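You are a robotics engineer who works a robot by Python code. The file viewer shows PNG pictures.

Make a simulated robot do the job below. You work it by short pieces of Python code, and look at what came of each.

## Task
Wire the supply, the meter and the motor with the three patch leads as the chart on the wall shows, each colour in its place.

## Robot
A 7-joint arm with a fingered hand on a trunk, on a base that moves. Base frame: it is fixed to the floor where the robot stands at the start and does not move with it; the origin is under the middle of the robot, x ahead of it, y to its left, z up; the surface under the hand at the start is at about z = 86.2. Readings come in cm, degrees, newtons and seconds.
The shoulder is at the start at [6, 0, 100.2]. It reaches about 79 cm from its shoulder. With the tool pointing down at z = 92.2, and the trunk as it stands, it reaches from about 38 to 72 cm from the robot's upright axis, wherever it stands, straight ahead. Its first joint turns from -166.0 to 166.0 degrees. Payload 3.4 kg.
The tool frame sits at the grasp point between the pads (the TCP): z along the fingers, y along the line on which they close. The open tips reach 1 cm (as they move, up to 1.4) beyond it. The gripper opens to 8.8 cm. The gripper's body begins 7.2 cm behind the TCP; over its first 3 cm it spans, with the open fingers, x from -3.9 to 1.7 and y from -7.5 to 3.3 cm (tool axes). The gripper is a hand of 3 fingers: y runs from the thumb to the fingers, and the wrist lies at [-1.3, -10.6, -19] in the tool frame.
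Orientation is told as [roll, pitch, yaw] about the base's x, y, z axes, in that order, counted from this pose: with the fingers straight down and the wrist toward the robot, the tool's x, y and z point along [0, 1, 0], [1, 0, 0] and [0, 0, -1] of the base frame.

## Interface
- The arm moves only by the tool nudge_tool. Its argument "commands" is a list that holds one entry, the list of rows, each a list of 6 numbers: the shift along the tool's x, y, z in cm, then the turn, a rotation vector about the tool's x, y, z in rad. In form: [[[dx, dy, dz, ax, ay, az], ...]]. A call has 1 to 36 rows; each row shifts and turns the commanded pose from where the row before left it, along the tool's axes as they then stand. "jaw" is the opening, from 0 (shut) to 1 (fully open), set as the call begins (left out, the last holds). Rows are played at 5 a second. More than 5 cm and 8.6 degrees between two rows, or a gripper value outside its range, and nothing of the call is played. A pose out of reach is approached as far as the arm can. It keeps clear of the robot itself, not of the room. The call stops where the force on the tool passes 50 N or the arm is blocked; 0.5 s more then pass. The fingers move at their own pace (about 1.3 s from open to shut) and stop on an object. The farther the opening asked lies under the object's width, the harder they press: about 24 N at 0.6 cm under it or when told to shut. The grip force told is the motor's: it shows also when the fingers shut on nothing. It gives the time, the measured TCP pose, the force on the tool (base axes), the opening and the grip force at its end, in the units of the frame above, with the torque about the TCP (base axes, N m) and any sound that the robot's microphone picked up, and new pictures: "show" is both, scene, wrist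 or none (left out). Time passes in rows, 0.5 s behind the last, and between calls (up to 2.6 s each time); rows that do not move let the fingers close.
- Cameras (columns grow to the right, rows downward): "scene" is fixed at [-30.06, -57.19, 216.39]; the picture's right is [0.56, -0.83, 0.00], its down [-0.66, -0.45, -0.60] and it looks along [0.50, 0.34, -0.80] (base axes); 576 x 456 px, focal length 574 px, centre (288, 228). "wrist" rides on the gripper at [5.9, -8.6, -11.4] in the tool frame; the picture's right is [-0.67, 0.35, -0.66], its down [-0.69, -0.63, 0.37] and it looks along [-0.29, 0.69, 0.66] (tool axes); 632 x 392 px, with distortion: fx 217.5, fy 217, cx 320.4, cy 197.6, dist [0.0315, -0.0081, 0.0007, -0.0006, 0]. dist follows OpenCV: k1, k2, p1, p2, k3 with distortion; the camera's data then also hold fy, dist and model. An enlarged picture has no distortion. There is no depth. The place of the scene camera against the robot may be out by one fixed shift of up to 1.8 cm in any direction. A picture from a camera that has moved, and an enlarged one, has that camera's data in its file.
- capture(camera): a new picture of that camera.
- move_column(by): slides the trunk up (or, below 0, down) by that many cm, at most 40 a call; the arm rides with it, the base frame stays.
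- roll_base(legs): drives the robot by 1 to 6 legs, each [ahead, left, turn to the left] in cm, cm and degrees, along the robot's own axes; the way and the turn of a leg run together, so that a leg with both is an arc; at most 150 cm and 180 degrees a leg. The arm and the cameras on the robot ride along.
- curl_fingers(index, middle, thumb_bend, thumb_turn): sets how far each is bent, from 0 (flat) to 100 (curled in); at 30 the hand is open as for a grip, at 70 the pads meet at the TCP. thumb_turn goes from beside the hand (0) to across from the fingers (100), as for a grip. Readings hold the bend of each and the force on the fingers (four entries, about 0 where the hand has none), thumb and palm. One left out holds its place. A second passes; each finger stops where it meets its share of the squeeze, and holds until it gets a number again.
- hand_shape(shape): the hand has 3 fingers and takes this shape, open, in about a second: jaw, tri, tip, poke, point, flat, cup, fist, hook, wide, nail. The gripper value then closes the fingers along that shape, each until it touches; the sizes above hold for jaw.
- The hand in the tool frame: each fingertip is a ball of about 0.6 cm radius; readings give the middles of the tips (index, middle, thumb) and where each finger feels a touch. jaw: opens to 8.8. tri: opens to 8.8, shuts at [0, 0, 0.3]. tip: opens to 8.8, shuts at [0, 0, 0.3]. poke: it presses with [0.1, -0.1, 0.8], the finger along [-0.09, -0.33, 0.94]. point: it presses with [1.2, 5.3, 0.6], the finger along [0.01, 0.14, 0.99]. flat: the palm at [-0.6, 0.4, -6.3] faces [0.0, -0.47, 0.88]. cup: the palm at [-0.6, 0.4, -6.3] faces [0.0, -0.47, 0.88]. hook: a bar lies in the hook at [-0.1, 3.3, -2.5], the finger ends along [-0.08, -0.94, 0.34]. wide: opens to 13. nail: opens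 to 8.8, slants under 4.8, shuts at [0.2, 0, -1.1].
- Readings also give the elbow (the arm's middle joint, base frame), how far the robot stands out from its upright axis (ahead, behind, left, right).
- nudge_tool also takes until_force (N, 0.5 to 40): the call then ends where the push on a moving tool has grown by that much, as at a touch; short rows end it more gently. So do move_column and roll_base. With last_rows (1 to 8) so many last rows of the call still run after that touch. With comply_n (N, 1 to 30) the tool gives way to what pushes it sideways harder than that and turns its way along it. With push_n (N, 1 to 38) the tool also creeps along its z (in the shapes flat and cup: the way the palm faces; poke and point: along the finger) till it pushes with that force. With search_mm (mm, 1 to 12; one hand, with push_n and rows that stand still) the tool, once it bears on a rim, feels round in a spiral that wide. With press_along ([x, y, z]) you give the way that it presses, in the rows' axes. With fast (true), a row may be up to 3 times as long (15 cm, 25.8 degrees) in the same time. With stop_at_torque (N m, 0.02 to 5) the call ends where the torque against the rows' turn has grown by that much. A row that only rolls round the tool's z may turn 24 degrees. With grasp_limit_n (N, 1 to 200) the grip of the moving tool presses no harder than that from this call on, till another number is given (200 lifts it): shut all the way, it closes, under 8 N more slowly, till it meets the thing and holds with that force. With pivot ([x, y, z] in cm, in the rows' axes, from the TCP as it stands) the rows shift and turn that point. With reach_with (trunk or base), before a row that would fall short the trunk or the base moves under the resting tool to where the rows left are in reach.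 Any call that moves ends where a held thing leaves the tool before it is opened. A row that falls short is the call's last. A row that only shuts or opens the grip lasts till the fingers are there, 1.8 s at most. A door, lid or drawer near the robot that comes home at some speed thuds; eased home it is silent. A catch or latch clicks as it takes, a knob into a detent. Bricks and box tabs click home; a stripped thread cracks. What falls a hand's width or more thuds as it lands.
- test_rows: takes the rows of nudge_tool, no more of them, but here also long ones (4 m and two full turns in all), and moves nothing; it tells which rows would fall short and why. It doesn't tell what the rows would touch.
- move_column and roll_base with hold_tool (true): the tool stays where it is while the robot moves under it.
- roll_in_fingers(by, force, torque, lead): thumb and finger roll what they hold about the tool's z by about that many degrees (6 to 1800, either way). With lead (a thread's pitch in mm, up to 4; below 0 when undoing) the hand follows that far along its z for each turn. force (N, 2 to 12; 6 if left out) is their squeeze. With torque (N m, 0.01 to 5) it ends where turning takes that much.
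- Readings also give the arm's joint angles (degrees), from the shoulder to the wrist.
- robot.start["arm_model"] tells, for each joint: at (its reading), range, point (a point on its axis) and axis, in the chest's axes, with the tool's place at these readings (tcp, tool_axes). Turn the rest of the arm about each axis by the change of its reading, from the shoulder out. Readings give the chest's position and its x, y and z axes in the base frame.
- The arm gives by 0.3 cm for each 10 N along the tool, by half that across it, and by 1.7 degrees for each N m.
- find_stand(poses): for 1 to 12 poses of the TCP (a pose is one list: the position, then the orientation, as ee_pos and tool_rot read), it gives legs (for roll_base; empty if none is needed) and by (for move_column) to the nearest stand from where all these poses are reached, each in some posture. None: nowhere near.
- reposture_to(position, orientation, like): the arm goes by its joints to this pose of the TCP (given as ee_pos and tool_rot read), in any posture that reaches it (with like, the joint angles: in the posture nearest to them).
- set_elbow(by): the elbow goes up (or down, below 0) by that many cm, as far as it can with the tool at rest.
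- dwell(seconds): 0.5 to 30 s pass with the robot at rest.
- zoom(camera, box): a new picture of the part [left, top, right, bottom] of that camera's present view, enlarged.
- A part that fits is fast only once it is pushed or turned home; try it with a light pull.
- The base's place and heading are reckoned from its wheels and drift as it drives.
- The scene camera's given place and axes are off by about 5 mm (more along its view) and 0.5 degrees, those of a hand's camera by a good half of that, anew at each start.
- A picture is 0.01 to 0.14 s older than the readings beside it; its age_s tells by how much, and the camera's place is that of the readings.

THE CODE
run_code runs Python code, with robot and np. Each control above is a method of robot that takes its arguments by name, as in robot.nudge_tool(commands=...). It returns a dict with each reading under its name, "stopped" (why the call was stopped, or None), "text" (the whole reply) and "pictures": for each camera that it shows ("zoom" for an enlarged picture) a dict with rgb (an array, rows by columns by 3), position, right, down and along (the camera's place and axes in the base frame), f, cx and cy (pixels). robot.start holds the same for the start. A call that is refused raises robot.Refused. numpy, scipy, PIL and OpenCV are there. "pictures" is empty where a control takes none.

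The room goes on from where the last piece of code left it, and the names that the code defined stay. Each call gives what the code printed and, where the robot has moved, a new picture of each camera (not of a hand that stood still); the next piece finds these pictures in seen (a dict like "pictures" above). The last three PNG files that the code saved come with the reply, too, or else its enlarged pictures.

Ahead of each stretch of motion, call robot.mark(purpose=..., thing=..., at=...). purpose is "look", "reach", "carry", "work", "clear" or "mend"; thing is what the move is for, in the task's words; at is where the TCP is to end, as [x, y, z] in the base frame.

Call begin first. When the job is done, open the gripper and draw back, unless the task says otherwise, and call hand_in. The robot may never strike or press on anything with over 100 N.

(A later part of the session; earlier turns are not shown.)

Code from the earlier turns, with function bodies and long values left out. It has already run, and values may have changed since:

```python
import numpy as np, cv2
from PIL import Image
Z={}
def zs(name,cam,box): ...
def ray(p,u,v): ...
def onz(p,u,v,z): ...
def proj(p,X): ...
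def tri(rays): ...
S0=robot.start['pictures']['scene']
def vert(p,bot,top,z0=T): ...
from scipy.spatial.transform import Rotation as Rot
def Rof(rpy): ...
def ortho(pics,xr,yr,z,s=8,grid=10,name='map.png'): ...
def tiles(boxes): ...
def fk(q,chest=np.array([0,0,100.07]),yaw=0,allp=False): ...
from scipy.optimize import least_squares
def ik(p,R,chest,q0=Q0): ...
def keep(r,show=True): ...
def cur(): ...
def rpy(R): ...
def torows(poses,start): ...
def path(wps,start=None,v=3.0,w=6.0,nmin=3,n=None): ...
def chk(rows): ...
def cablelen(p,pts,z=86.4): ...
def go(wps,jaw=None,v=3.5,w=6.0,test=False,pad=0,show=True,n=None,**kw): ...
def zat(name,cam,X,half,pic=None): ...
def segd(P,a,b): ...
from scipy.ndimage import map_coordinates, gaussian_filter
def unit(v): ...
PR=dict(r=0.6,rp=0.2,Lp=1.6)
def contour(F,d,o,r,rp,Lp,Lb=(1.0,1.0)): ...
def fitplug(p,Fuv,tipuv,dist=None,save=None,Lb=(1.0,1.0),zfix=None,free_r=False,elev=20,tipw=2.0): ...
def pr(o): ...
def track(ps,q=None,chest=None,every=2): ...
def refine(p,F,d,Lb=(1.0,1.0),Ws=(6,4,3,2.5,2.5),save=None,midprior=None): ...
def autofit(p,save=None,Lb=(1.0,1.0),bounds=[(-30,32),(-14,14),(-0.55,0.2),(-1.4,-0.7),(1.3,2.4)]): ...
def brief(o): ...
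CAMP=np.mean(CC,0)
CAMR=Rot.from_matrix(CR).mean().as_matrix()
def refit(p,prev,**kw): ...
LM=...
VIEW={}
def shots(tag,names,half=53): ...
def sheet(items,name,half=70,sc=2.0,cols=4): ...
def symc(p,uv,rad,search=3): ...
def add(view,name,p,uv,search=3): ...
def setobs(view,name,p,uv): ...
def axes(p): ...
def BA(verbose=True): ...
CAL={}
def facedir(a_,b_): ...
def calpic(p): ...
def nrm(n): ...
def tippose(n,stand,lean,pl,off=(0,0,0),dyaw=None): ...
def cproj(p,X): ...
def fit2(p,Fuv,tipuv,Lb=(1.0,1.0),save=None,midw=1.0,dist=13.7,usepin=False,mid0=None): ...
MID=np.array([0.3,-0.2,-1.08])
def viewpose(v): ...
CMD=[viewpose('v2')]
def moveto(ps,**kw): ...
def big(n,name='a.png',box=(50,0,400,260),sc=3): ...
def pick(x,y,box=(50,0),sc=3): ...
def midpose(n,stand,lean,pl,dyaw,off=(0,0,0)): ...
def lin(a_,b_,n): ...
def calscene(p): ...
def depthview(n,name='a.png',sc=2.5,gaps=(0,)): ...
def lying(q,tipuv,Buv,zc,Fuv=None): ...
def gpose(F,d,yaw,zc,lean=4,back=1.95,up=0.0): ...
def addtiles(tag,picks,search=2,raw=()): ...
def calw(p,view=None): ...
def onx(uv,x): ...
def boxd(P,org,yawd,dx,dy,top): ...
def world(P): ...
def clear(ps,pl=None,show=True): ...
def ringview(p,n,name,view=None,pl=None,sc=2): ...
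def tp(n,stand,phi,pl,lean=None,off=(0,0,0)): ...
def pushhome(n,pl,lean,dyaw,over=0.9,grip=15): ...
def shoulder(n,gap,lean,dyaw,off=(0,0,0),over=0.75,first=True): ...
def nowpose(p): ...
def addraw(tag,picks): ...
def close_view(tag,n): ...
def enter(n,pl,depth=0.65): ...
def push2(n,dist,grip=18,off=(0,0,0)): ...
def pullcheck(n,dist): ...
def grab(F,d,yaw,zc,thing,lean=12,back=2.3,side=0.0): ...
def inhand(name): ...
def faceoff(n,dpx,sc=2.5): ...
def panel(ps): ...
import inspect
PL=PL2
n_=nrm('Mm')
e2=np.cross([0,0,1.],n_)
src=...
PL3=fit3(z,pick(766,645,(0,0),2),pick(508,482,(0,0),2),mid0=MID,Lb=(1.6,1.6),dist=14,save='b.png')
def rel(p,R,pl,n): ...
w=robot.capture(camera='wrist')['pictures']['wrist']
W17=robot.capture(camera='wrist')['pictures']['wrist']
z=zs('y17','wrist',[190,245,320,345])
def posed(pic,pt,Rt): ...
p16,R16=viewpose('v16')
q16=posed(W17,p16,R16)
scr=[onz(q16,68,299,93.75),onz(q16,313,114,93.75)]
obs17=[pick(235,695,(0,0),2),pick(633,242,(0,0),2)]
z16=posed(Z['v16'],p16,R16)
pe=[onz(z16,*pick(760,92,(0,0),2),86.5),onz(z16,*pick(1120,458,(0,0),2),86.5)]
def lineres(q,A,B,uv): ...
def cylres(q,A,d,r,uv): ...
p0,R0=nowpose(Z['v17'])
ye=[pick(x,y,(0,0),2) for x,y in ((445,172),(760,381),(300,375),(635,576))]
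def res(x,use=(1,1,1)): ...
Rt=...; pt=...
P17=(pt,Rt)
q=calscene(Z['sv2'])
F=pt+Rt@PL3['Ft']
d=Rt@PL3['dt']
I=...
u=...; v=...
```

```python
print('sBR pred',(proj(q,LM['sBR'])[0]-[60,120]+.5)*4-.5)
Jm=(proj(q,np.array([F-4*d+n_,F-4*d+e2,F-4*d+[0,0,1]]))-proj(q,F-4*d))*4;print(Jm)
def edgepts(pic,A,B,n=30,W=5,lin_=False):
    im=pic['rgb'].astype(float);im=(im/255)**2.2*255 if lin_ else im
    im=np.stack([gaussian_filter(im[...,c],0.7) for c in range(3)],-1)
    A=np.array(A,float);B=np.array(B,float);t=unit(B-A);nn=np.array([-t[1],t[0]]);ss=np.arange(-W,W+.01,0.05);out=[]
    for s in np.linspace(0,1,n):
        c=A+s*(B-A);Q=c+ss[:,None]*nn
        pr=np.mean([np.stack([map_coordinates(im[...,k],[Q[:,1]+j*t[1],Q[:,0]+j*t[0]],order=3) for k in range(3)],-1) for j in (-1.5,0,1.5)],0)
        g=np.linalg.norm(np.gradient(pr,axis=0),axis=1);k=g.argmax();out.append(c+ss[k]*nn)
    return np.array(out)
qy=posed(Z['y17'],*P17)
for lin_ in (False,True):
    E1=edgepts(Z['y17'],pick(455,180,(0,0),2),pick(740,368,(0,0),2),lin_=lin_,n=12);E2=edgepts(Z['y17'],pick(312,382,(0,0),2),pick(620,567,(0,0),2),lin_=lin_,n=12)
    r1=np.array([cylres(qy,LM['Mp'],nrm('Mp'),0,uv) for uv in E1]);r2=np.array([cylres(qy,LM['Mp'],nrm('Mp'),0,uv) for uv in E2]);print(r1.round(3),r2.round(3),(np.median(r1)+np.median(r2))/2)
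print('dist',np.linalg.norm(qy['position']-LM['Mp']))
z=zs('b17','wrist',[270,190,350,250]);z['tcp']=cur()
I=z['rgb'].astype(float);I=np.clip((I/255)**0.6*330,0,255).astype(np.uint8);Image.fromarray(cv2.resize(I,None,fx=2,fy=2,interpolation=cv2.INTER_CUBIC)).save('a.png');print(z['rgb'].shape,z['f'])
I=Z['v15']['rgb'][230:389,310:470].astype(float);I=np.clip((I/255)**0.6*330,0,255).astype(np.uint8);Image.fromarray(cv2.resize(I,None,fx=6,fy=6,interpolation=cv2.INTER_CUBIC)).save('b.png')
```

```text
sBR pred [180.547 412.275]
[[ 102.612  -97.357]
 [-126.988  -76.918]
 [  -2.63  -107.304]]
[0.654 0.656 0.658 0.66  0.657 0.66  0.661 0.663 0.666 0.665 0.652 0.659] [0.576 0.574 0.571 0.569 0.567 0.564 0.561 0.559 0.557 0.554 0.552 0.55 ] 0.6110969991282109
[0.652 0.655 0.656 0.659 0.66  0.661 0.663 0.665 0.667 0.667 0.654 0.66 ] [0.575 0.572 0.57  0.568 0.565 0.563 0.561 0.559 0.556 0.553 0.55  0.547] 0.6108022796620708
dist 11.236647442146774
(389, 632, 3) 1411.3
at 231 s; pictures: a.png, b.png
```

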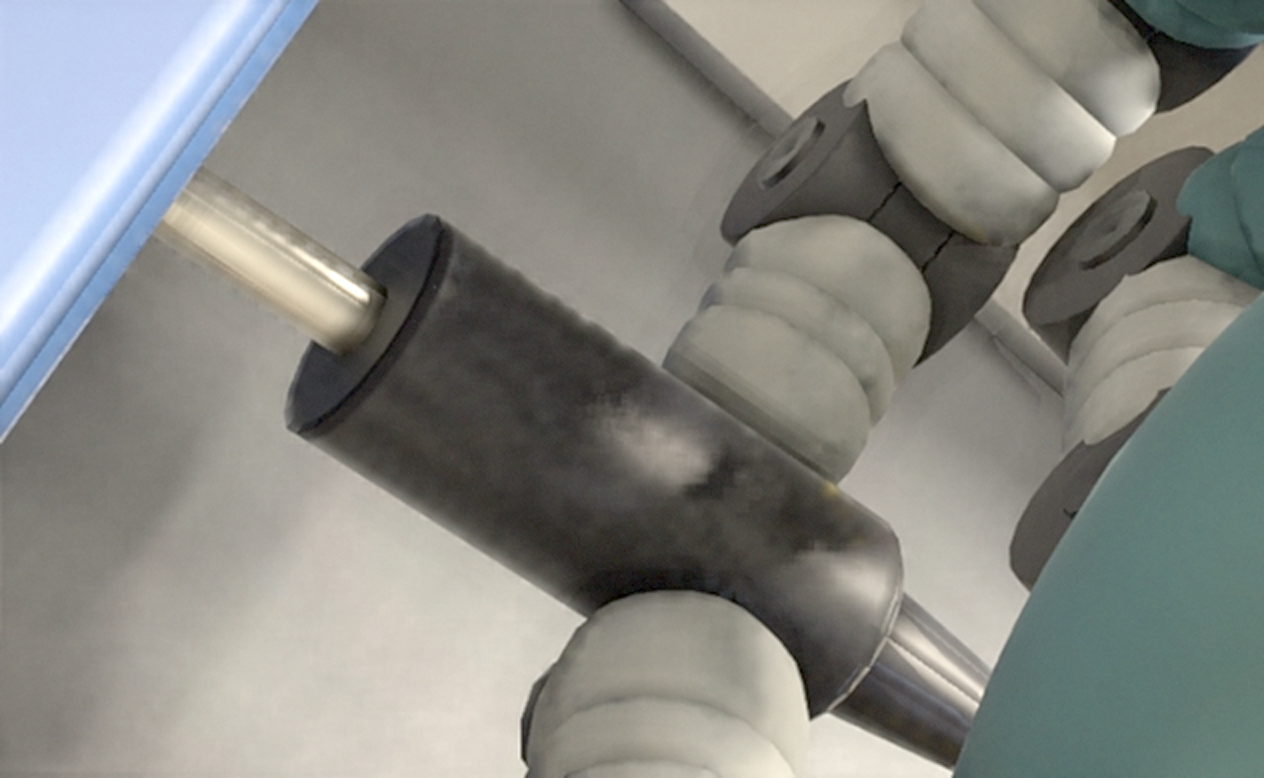

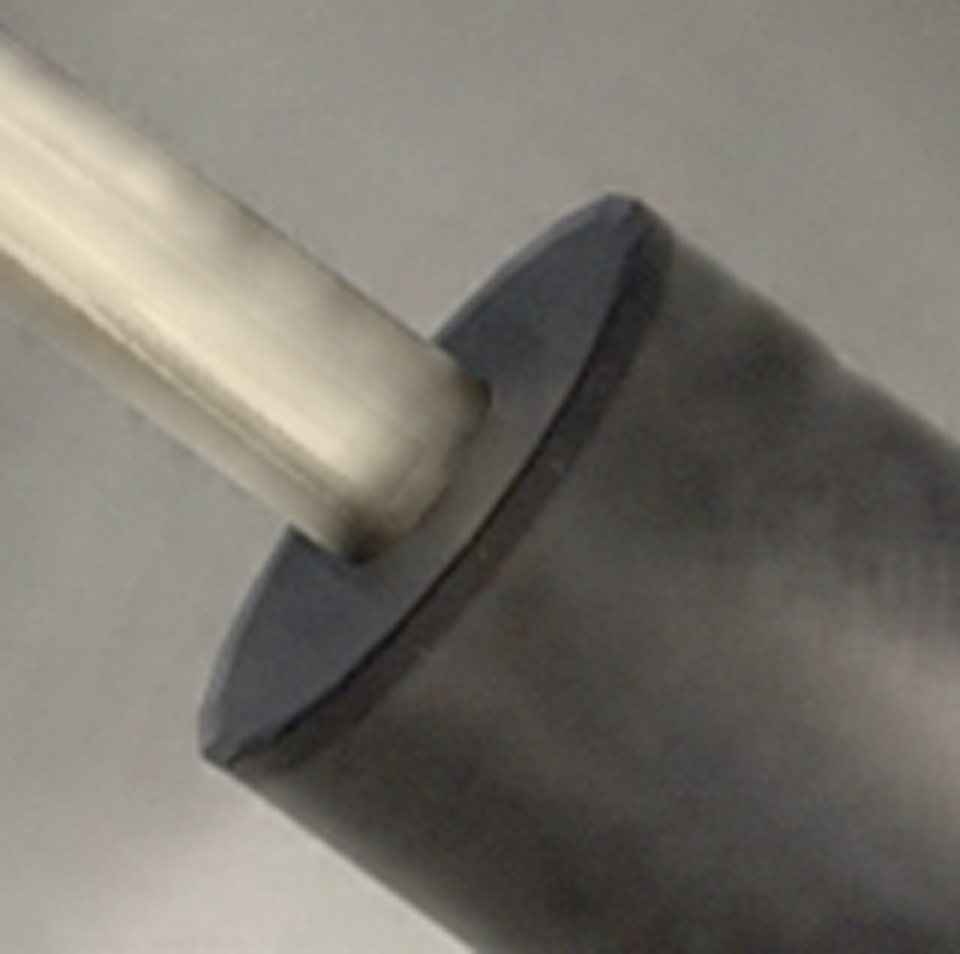

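```python
PR['r']=0.611;PR['rp']=0.19
for nm_,f_,Fp,Tp in (('v15',fit2,(761,618),(513,437)),('v16',fit2,(760,630),(506,455)),('v17',fit3,(766,645),(508,482))):
    for m_ in (None,MID):
        o=f_(Z[nm_],pick(*Fp,(0,0),2),pick(*Tp,(0,0),2),mid0=m_,Lb=(1.6,1.6),dist=13.8);brief(o)
        print('   ',nm_,rel(*(P17 if nm_=='v17' else viewpose(nm_)),o,'Mm'))
o=fit3(Z['b17'],pick(367,325,(0,0),2),pick(88,148,(0,0),2),mid0=None,Lb=(1.6,1.6),dist=13.8,save='a.png');brief(o);print(rel(*P17,o,'Mm'))
```

```text
ang(yaw,up) [-4.5 -4.3] mid [ 0.25 -0.29 -1.22] Ft [ 2.59 -0.48 -1.04] tipt [ 4.18 -0.6  -0.92] score 0.46
    v15 [-0.97  0.9   0.16 18.85  0.29]
ang(yaw,up) [-4.7 -4.2] mid [ 0.25 -0.26 -1.18] Ft [ 2.58 -0.45 -1.01] tipt [ 4.17 -0.58 -0.89] score 0.5
    v15 [-0.97  0.88  0.13 19.03  0.41]
ang(yaw,up) [-6.3 -4.6] mid [ 0.25 -0.25 -1.19] Ft [ 2.55 -0.51 -1.  ] tipt [ 4.14 -0.68 -0.88] score 0.5
    v16 [-0.6   0.09 -0.    9.52 -0.21]
ang(yaw,up) [-6.4 -4.5] mid [ 0.25 -0.23 -1.16] Ft [ 2.55 -0.49 -0.98] tipt [ 4.13 -0.67 -0.85] score 0.54
    v16 [-0.6   0.07 -0.03  9.65 -0.16]
ang(yaw,up) [-7.6 -4.3] mid [ 0.25 -0.37 -1.31] Ft [ 2.52 -0.67 -1.14] tipt [ 4.11 -0.88 -1.02] score 0.67
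    v17 [0.04 0.15 0.09 6.13 0.24]
ang(yaw,up) [-8.1 -3.9] mid [ 0.25 -0.27 -1.18] Ft [ 2.49 -0.58 -1.02] tipt [ 4.07 -0.81 -0.91] score 0.71
    v17 [ 0.01  0.08 -0.02  6.57  0.59]
ang(yaw,up) [-8.1 -4.1] mid [ 0.25 -0.3  -1.24] Ft [ 2.51 -0.62 -1.08] tipt [ 4.09 -0.85 -0.96] score 0.55
[0.02 0.11 0.03 6.61 0.38]
at 231 s; pictures: a.png
```

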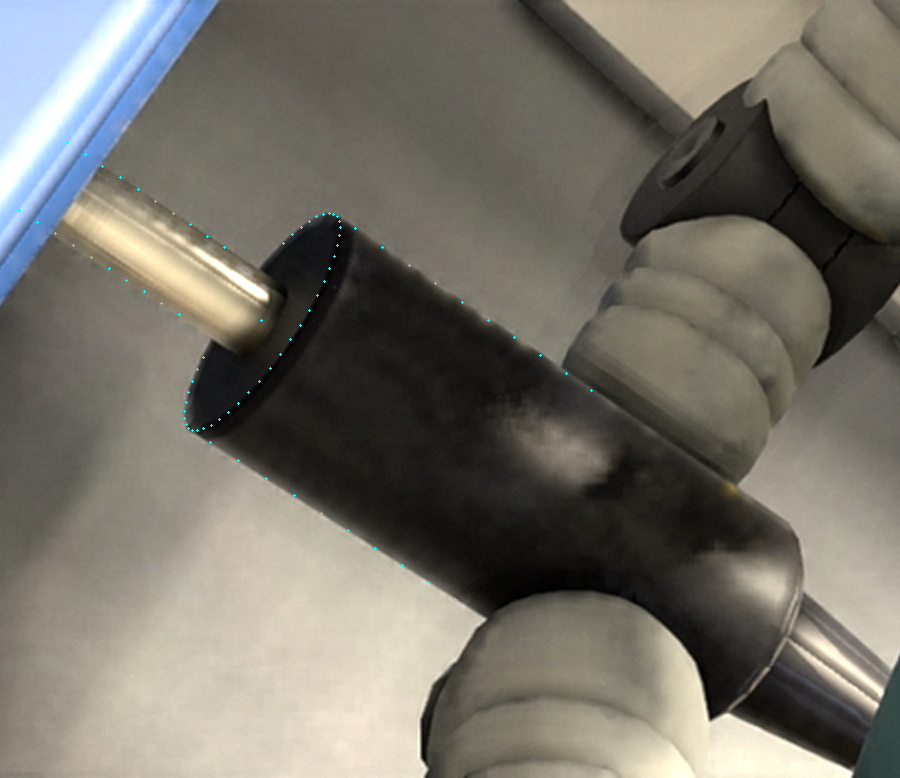

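```python
PL=o
CMD[0]=P17;p,R=P17;tip0=p+R@PL['tipt']
sh=-0.14*e2+np.array([0,0,-0.13])
def tipmove(al,f,dy):
    R_=Rot.from_euler('z',dy,degrees=True).as_matrix()@R
    return (tip0+al*n_+f*sh-R_@PL['tipt'],R_)
ps=[tipmove(-0.18,0.2,0),tipmove(-0.22,1,0),tipmove(-0.15,1,0)]+[tipmove(a,1,np.interp(a,[0.1,0.65],[0,-3.5])) for a in np.arange(-0.02,0.66,0.13)]
clear(ps,PL)
robot.mark(purpose='mend',thing='black plug into motor minus socket (tip touched the rim)',at=[float(x) for x in ps[-1][0]])
r=moveto(ps,until_force=3)
z=close_view('v18','Mm');print(rel(*cur(),PL,'Mm'),rel(*nowpose(z),PL,'Mm'))
```

```text
[((-0.7, 'motor', 8), 'tip'), ((0.71, 'meter', 0), 'stub'), ((0.92, 'meter', 1), 'palm1'), ((0.98, 'meter', 1), 'palm2'), ((1.48, 'cyl', 8), 'cam'), ((1.69, 'meter', 0), 'relief'), ((1.83, 'meter', 1), 'mDIP')]
{'t': 233.6, 'stopped': "stopped in row 9: the force on the tool changed by as much as was asked; the commanded pose now lies on the row's line, as far along as the tool got", 'ee_pos': [60.81, 7.7, 88.53], 'tool_rot': [4.8, -0.4, -98.9], 'force': [-2.6, 0.5, -0.2], 'wrist_torque': [0.0, -0.01, 0.03], 'finger_gap': 0.65, 'grasp_force': 8.9, 'finger forces': [9.3, 0.0, 0.1, 0.0, 9.7, 0.0], 'fingertips': [[0.28, 0.77, -1.14], [-0.69, -0.21, -4.94], [0.15, -1.29, -1.24]], 'joint angles': [140.3, -74.5, 100.8, 59.0, 34.4, 80.1, 86.4], 'elbow': [29.02, 25.01, 106.58], 'robot x, y, heading': [1.42, 11.7, 0.1], 'chest position': [1.59, 11.5, 100.14]}
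['touch: [[0.26, 0.33, -1.07], -, [0.18, -0.79, -1.25]]', "joints allow a turn about the tool's z of: [20.0, -90.0]", "stopped in row 9: the force on the tool changed by as much as was asked; the commanded pose now lies on the row's line, as far along as the tool got"]
believed [60.81  7.7  88.53] [  4.8  -0.4 -98.9]
socket predicted at [620.156 531.389]
[ -3.36  -4.58   0.17 -87.53   1.  ] [0.67 0.09 0.08 3.28 0.54]
at 234 s; pictures: scene, wrist, a.png
```

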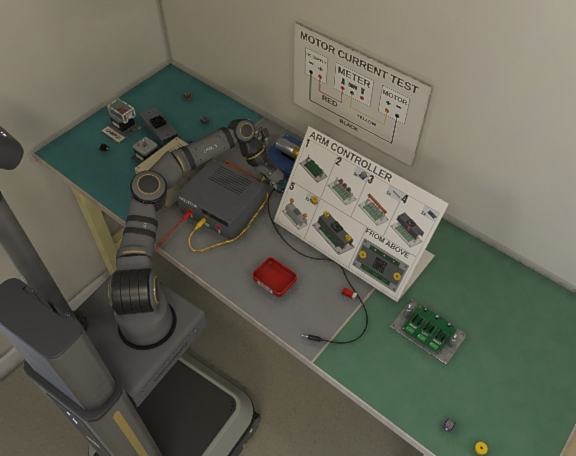

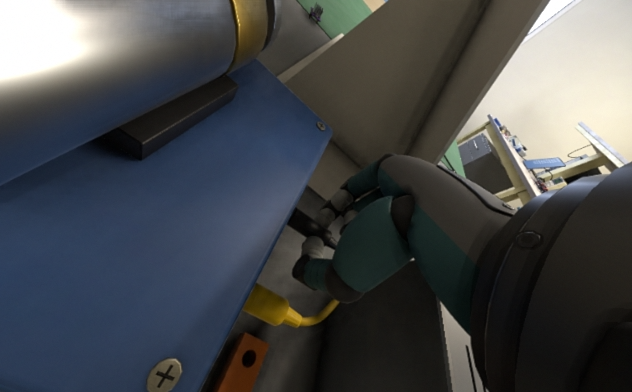

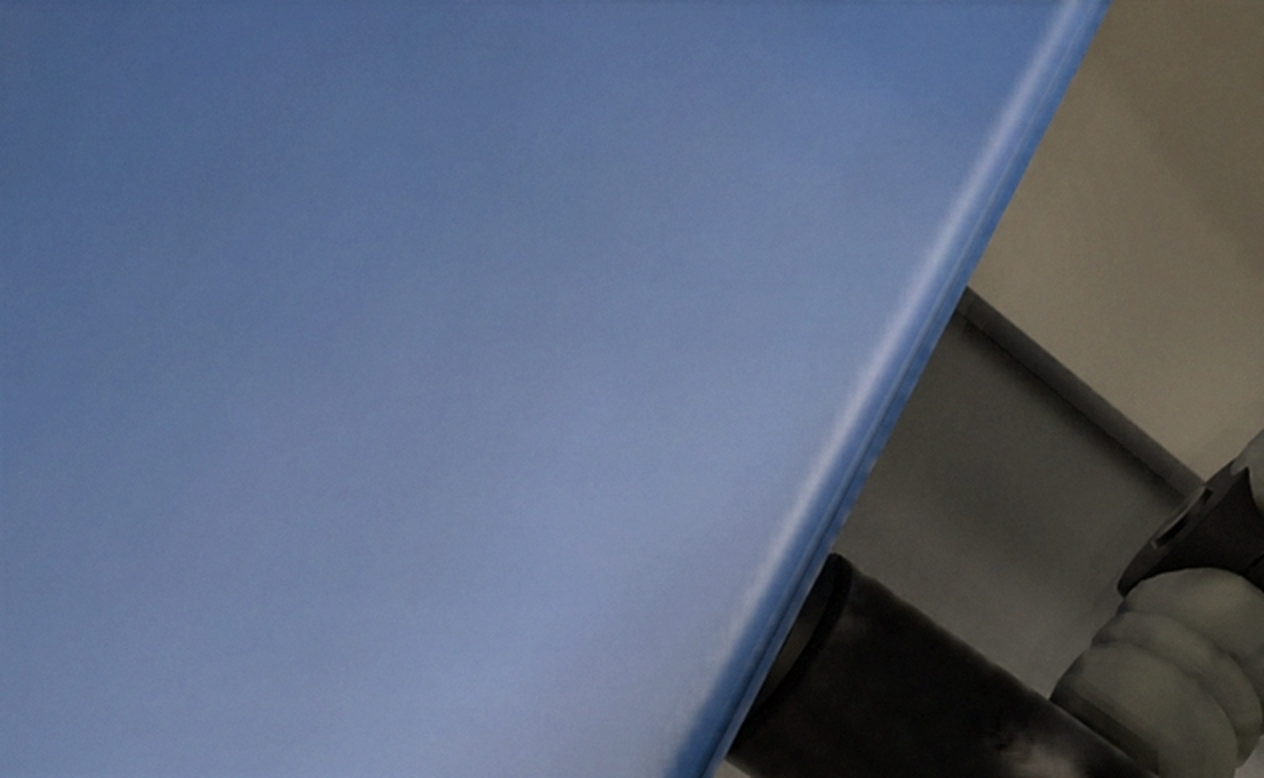

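```python
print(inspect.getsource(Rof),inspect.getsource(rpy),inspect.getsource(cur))
import types,builtins
used=set()
def names(co):
    s=set(co.co_names)
    for c in co.co_consts:
        if isinstance(c,types.CodeType): s|=names(c)
    return s
for fn in 'keep cur Rof rpy path torows lin moveto zs zat big pick close_view shots sheet cproj addraw setobs BA viewpose nowpose calw calscene calpic onz ray tri lying gpose grab fit2 brief tp tippose midpose nrm enter push2 pullcheck depthview faceoff clear world boxd segd proj axes unit contour symc panel track inhand'.split():
    used|={n for n in names(globals()[fn].__code__) if n in globals() and not isinstance(globals()[n],(types.FunctionType,types.ModuleType,type))}
print(used)
```

```text
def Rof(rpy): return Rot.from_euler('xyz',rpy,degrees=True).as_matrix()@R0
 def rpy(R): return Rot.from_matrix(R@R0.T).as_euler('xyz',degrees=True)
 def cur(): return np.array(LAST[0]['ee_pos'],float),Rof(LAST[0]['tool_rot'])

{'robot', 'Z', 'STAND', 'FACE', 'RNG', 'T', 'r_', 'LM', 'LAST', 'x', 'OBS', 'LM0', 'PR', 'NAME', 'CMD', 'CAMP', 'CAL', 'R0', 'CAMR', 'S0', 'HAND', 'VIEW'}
at 234 s; pictures: none, as the robot has not moved
```

```python
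R0=np.array([[0,1,0],[1,0,0],[0,0,-1.]])
z=Z['v18'];z['tcp']=cur();Z['b17']['tcp']=Z['y17']['tcp']=Z['v17']['tcp']
pn,Rn=nowpose(z);print(pn,rpy(Rn),cur()[0],rpy(cur()[1]),rel(*cur(),PL,'Mm'))
print([fn for fn in 'keep cur Rof rpy path torows lin moveto zs zat big pick close_view shots sheet cproj addraw setobs BA viewpose nowpose calw calscene calpic onz ray tri lying gpose grab fit2 brief tp tippose midpose nrm enter push2 pullcheck depthview faceoff clear world boxd segd proj axes unit contour symc panel track inhand'.split() if {'T','x','r_'}&names(globals()[fn].__code__)])
CMD[0]=(pn,Rot.from_matrix([Rn,cur()[1]]).mean().as_matrix())
clear([(CMD[0][0]+s*n_,CMD[0][1]) for s in (0,1.0,1.5,1.9)],None)
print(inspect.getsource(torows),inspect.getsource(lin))
```

```text
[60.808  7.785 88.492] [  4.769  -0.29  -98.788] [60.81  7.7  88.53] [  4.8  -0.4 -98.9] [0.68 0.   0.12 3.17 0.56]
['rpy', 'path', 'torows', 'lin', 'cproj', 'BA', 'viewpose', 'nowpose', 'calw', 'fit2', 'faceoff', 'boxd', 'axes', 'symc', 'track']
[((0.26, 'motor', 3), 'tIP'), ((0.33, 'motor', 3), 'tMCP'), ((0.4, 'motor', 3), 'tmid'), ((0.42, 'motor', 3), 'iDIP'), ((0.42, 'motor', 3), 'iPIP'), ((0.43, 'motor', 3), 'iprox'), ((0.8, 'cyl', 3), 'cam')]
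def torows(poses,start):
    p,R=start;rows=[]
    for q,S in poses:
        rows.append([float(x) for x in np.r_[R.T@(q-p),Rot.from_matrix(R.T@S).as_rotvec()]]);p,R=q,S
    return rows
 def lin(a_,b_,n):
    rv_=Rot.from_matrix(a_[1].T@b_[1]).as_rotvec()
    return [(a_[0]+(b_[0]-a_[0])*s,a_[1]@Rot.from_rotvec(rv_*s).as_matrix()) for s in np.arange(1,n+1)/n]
at 234 s; pictures: none, as the robot has not moved
```

```python
r=push2('Mm',1.9)
print(rel(*cur(),PL,'Mm'))
z=zs('b19','wrist',[240,180,360,255]);z['tcp']=cur();big('b19','a.png',box=(0,0,632,395),sc=2)
```

```text
{'t': 236.0, 'stopped': None, 'ee_pos': [62.41, 7.7, 88.27], 'tool_rot': [5.0, -0.2, -99.2], 'force': [-15.4, 4.0, -0.6], 'wrist_torque': [-0.06, -0.17, -0.03], 'finger_gap': 0.45, 'grasp_force': 17.6, 'finger forces': [14.3, 0.1, 0.0, 0.1, 16.2, 0.1], 'fingertips': [[0.25, 0.61, -1.04], [-0.69, -0.21, -4.94], [-0.07, -1.1, -1.37]], 'joint angles': [145.8, -76.2, 101.5, 49.5, 35.1, 83.6, 88.6], 'elbow': [30.65, 22.7, 105.94], 'robot x, y, heading': [1.41, 11.71, 0.1], 'chest position': [1.34, 11.57, 100.33]}
['touch: [[0.37, 0.42, -1.15], -, [-0.21, -0.68, -1.2]]', "joints allow a turn about the tool's z of: [10.0, -90.0]"]
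believed [62.704  7.653 88.492] [  4.785  -0.345 -98.844]
[ 2.27  0.09 -0.12  2.87  0.78]
at 236 s; pictures: scene, wrist, a.png
```

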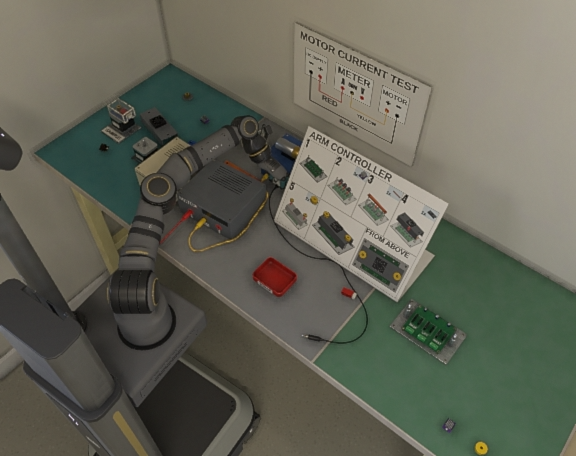

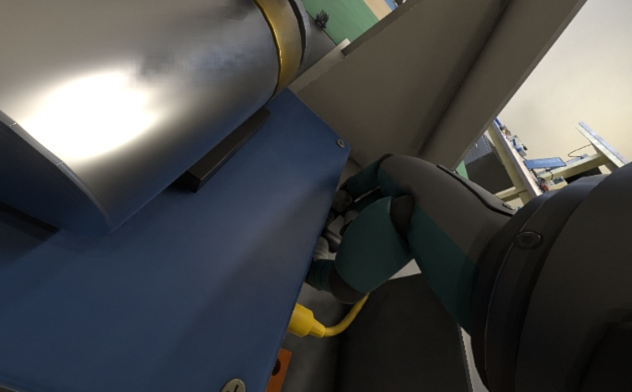

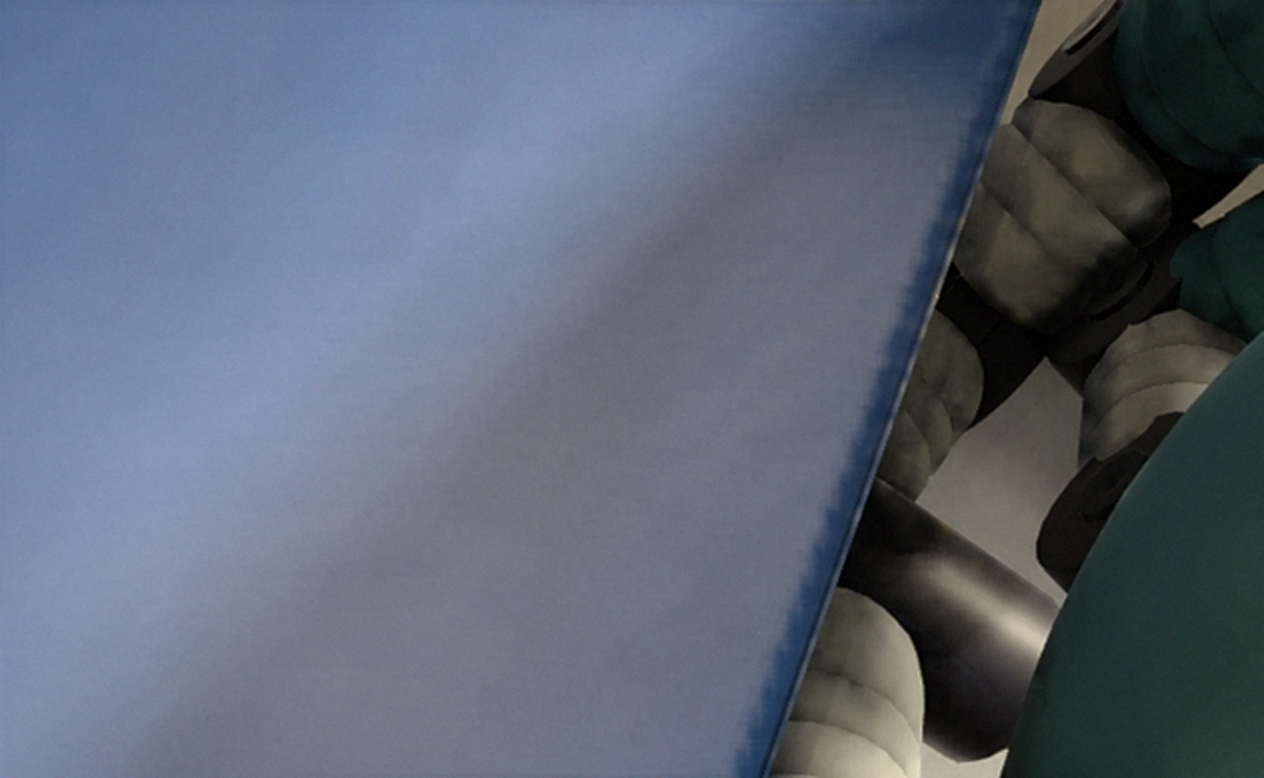

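```python
u,v=proj(S0,np.array([61,8,89.7]))[0];zs('sv3','scene',[int(u)-24,int(v)-19,int(u)+24,int(v)+19])
def ovs(tag,items,name='a.png',crop=(60,120,320,360),sc=4,gain=2.5):
    q=calscene(Z[tag]);I=cv2.resize(np.clip(Z[tag]['rgb']*gain,0,255).astype(np.uint8)[crop[1]:crop[3],crop[0]:crop[2]],None,fx=sc,fy=sc,interpolation=cv2.INTER_CUBIC)
    for F_,d_ in items:
        e1=unit(np.cross(d_,[0,0,1]));e3=np.cross(d_,e1)
        for s,rr in ((0,0.61),(3.0,0.61),(4.0,0.28)):
            for a_ in np.radians(np.arange(0,360,20)):
                u,v=proj(q,F_-s*d_+rr*(np.cos(a_)*e1+np.sin(a_)*e3))[0];cv2.circle(I,(int((u-crop[0]+.5)*sc),int((v-crop[1]+.5)*sc)),1,(0,255,255),-1)
    Image.fromarray(I).save(name)
ovs('sv3',[(LM['Mm'],nrm('Mm')),(LM['Mp'],nrm('Mp'))])
qw=posed(Z['b19'],*nowpose(Z['b19']));I=np.clip((Z['b19']['rgb']/255.)**0.6*330,0,255).astype(np.uint8);I=cv2.resize(I,None,fx=2,fy=2,interpolation=cv2.INTER_CUBIC)
e1=unit(np.cross(n_,[0,0,1]));e3=np.cross(n_,e1)
for s,c_ in ((3.0,(0,255,255)),(4.0,(255,255,0))):
    for a_ in np.radians(np.arange(0,360,15)):
        u,v=proj(qw,LM['Mm']-s*n_+0.61*(np.cos(a_)*e1+np.sin(a_)*e3))[0];cv2.circle(I,(int(2*u+1),int(2*v+1)),2,c_,-1)
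Image.fromarray(I).save('b.png')
```

```text
at 236 s; pictures: a.png, b.png
```

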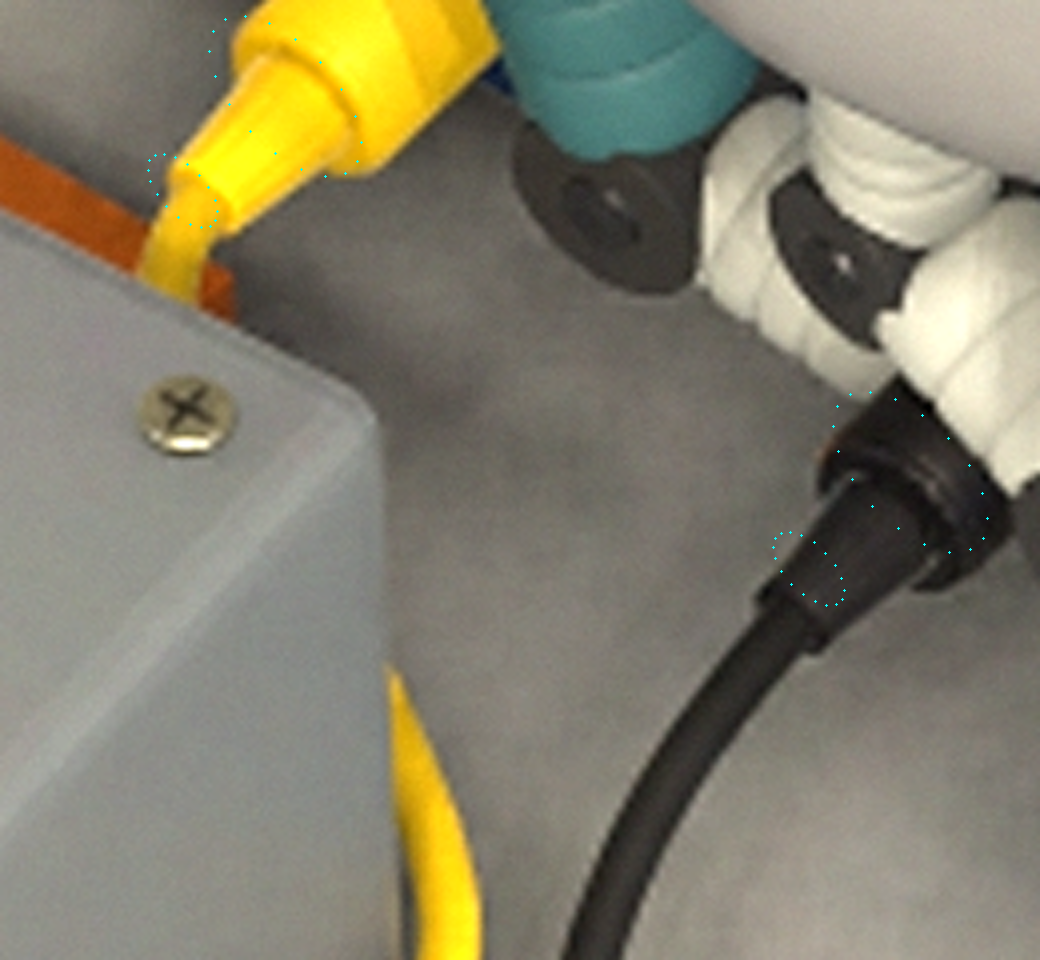

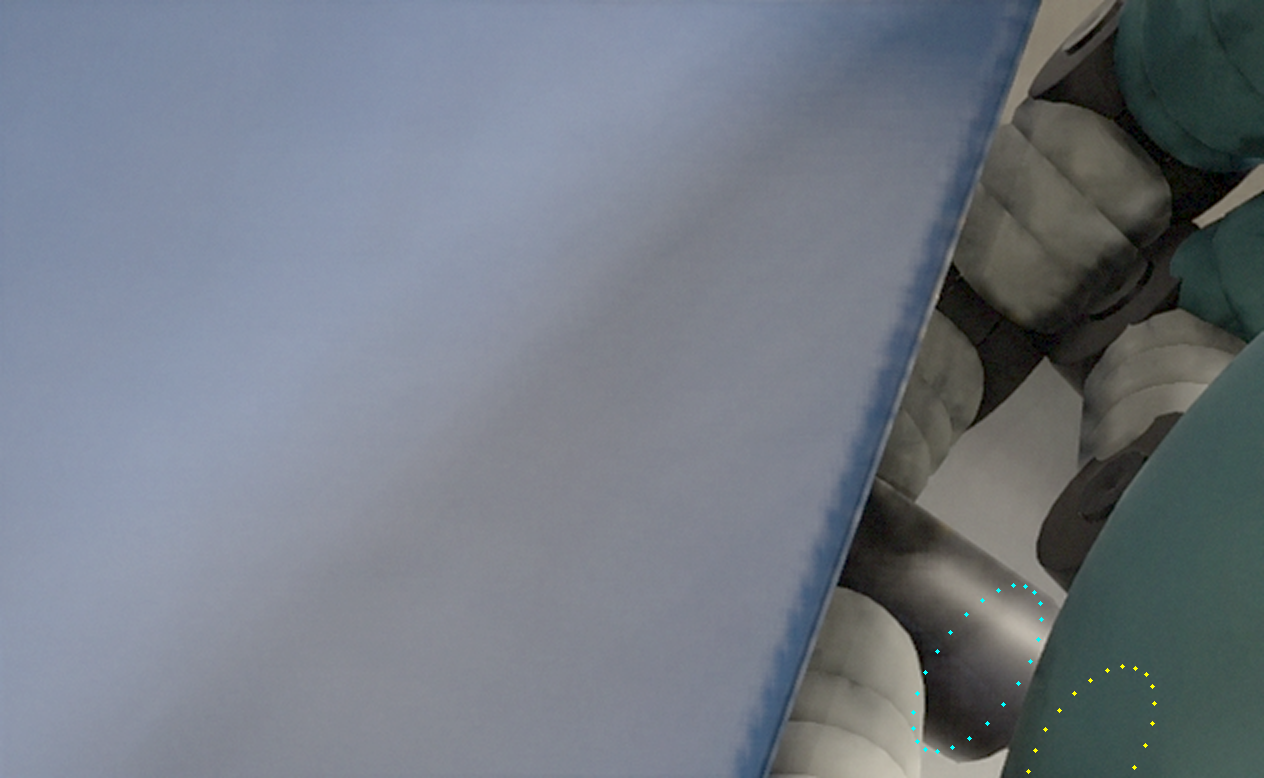

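```python
p_,R_=CMD[0]
ps=[(p_+0.08*e2,R_),(p_+0.11*e2,R_)]+[(p_+0.11*e2+s*n_,R_) for s in (0.15,0.3,0.45)]
robot.mark(purpose='work',thing='push the black plug home in the motor minus socket',at=[float(x) for x in cur()[0]+0.4*n_])
r=moveto(ps,until_force=10,grasp_limit_n=27)
zs('sv4','scene',[int(u0)-24,int(v0)-19,int(u0)+24,int(v0)+19]) if False else None
u,v=proj(S0,np.array([61,8,89.7]))[0];zs('sv4','scene',[int(u)-24,int(v)-19,int(u)+24,int(v)+19]);ovs('sv4',[(LM['Mm'],nrm('Mm')),(LM['Mp'],nrm('Mp'))])
```

```text
{'t': 237.3, 'stopped': None, 'ee_pos': [62.89, 7.72, 88.47], 'tool_rot': [4.8, -0.3, -99.2], 'force': [-14.5, 2.8, -0.6], 'wrist_torque': [-0.02, -0.19, -0.02], 'finger_gap': 0.37, 'grasp_force': 24.2, 'finger forces': [20.5, 0.0, 0.0, 0.0, 22.0, 0.0], 'fingertips': [[0.34, 0.56, -1.02], [-0.69, -0.21, -4.94], [-0.05, -1.0, -1.26]], 'joint angles': [147.6, -76.7, 101.7, 46.2, 35.3, 84.8, 89.4], 'elbow': [30.9, 22.3, 105.56], 'robot x, y, heading': [1.42, 11.7, 0.1], 'chest position': [1.35, 11.55, 100.33]}
['touch: [[0.29, 0.53, -0.97], -, [-0.15, -0.69, -1.21]]', "joints allow a turn about the tool's z of: [10.0, -90.0]", 'heard: snap']
believed [63.16   7.731 88.492] [  4.785  -0.345 -98.844]
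at 237 s; pictures: scene, wrist, a.png
```

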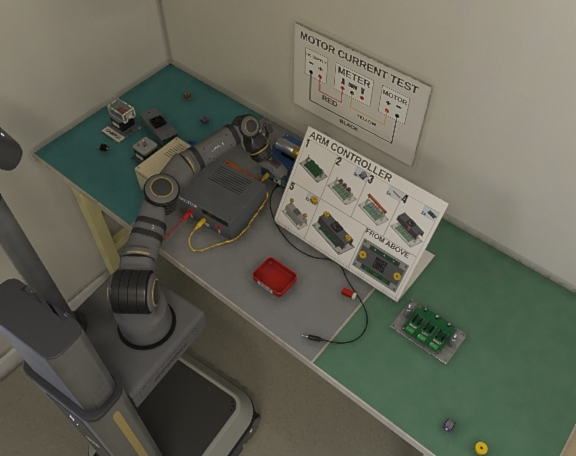

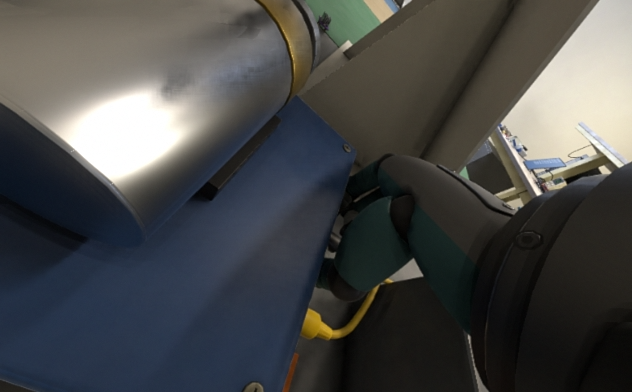

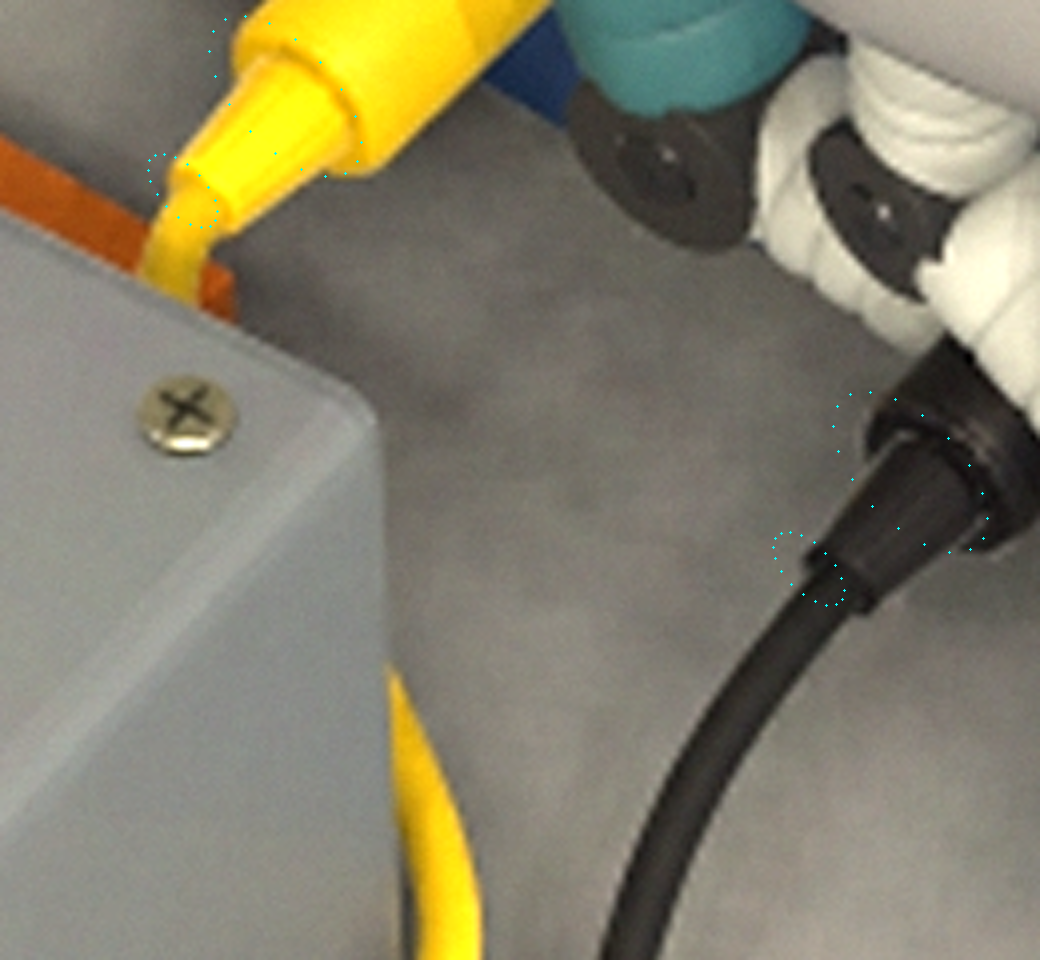

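```python
p_,R_=CMD[0];P=(p_-0.72*n_,R_)
robot.mark(purpose='work',thing='light pull on the black plug in the motor minus socket',at=[float(x) for x in P[0]])
r=moveto(lin(CMD[0],P,4),pad=2,grasp_limit_n=16)
zs('sv5','scene',[int(u)-24,int(v)-19,int(u)+24,int(v)+19]);ovs('sv5',[(LM['Mm'],nrm('Mm')),(LM['Mp'],nrm('Mp'))])
zs('sv6','scene',[280,250,400,360]);big('sv6','b.png',box=(0,0,576,528),sc=2)
```

```text
{'t': 238.5, 'stopped': None, 'ee_pos': [62.52, 7.72, 88.33], 'tool_rot': [4.7, -0.2, -98.7], 'force': [-0.4, 2.7, 0.3], 'wrist_torque': [-0.03, 0.0, 0.04], 'finger_gap': 0.4, 'grasp_force': 16.3, 'finger forces': [17.2, 0.0, 0.0, 0.1, 18.8, 0.1], 'fingertips': [[0.25, 0.68, -1.09], [-0.69, -0.21, -4.94], [0.17, -1.1, -1.24]], 'joint angles': [145.6, -76.1, 101.4, 49.7, 35.1, 83.3, 88.4], 'elbow': [30.38, 23.11, 105.76], 'robot x, y, heading': [1.43, 11.7, 0.1], 'chest position': [1.49, 11.47, 100.17]}
['mean force: [-0.36, 2.26, 1.13]', 'touch: [[0.31, 0.39, -1.03], -, [0.14, -0.72, -1.11]]', "joints allow a turn about the tool's z of: [10.0, -90.0]"]
believed [62.442  7.781 88.492] [  4.785  -0.345 -98.844]
at 239 s; pictures: scene, wrist, a.png, b.png
```

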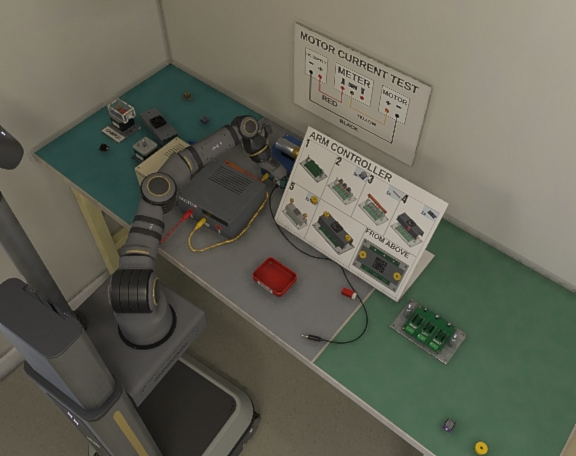

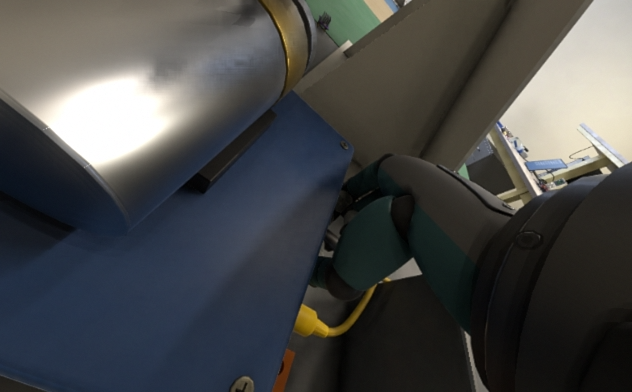

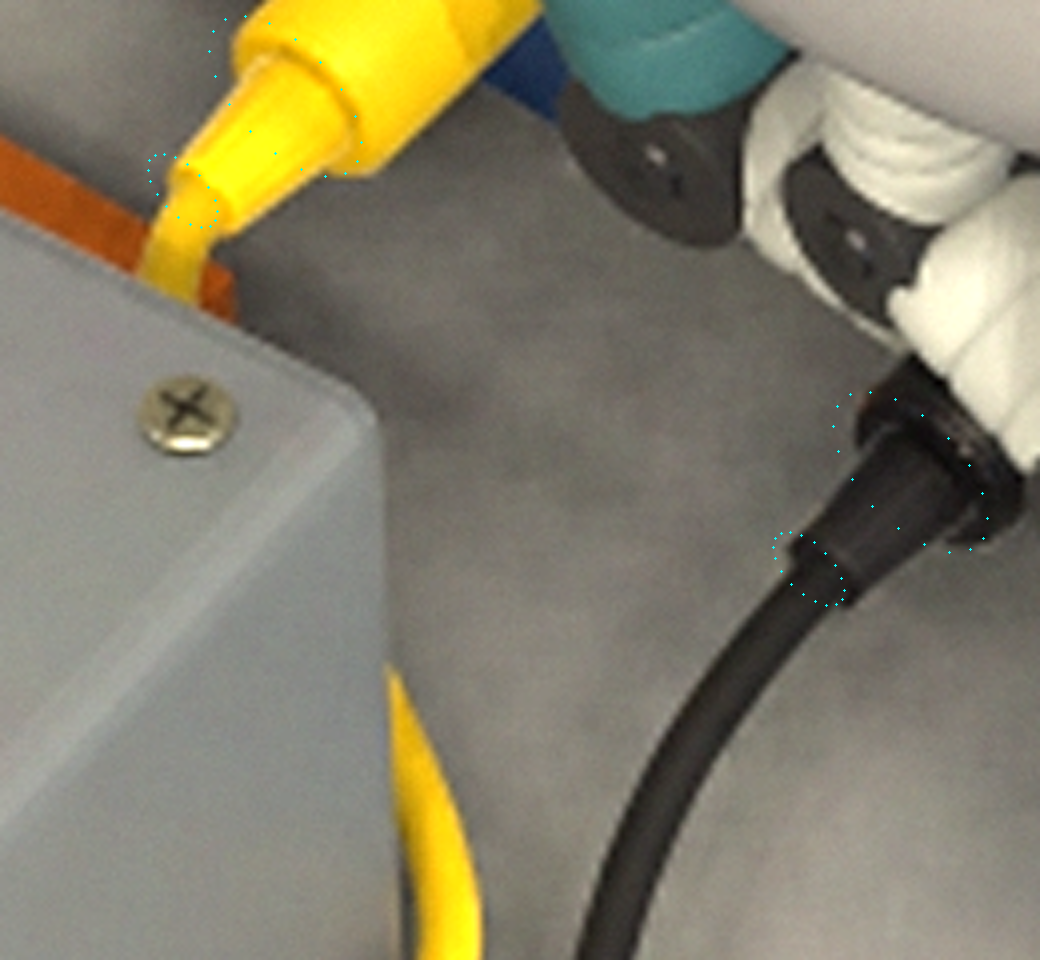

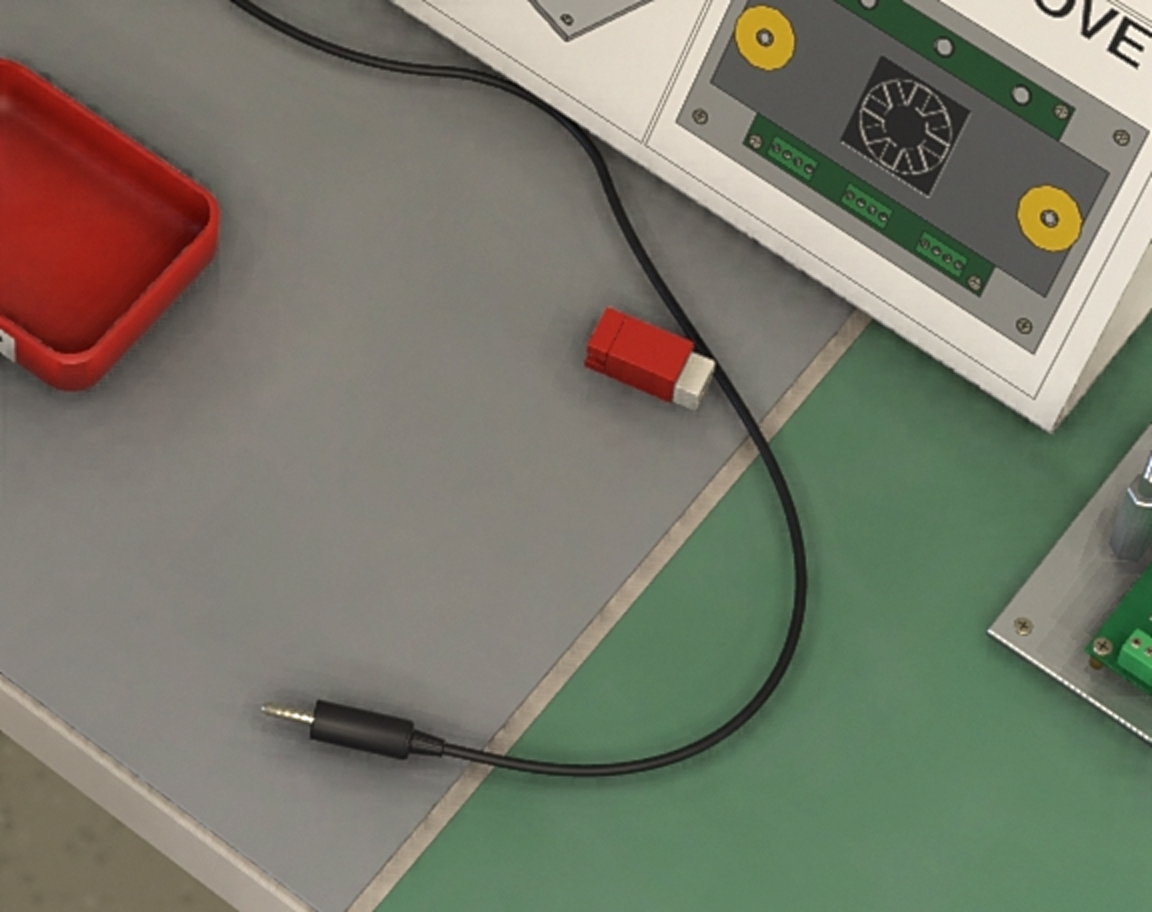

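```python
q=calscene(Z['sv6']);pk=lambda x,y:pick(x,y,(0,0),2)
F2,d2,yaw2=lying(q,pk(263,708),pk(409,740),86.82,pk(316,719))
cab=[(441,746),(500,760),(560,769),(620,769),(680,757),(730,730),(772,683),(796,625),(801,570),(791,510),(763,440),(720,375),(680,318),(640,252),(608,190),(597,160),(570,122),(520,90),(460,72),(400,67),(330,48),(240,2)]
C=np.array([onz(q,*pk(*c),86.36) for c in cab]);print(C[:,:2].round(1).tolist());L1=np.linalg.norm(np.diff(C,axis=0),axis=1).sum();print(L1)
print('connector',onz(q,*pk(590,330),87.2),onz(q,*pk(705,372),87.2))
zs('sv7','scene',[170,170,350,312]);big('sv7','a.png',box=(0,0,576,456),sc=2)
print(Z['sv6']['rgb'].shape,Z['sv7']['rgb'].shape)
```

```text
F [ 26.604 -25.377  86.82 ] yaw 20.6 len 4.5
[[28.2, -28.9], [28.8, -30.6], [29.6, -32.2], [30.6, -33.7], [31.9, -35.0], [33.5, -35.8], [35.6, -36.1], [37.7, -35.7], [39.5, -34.9], [41.1, -33.7], [42.8, -31.7], [44.1, -29.4], [45.2, -27.3], [46.6, -25.0], [48.1, -22.9], [48.9, -22.0], [49.7, -20.5], [49.8, -18.5], [49.3, -16.4], [48.4, -14.7], [47.7, -12.4], [47.6, -8.8]]
45.18813607883053
connector [ 42.745 -25.333  87.2  ] [ 43.466 -29.128  87.2  ]
(456, 576, 3) (456, 576, 3)
at 239 s; pictures: a.png
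```

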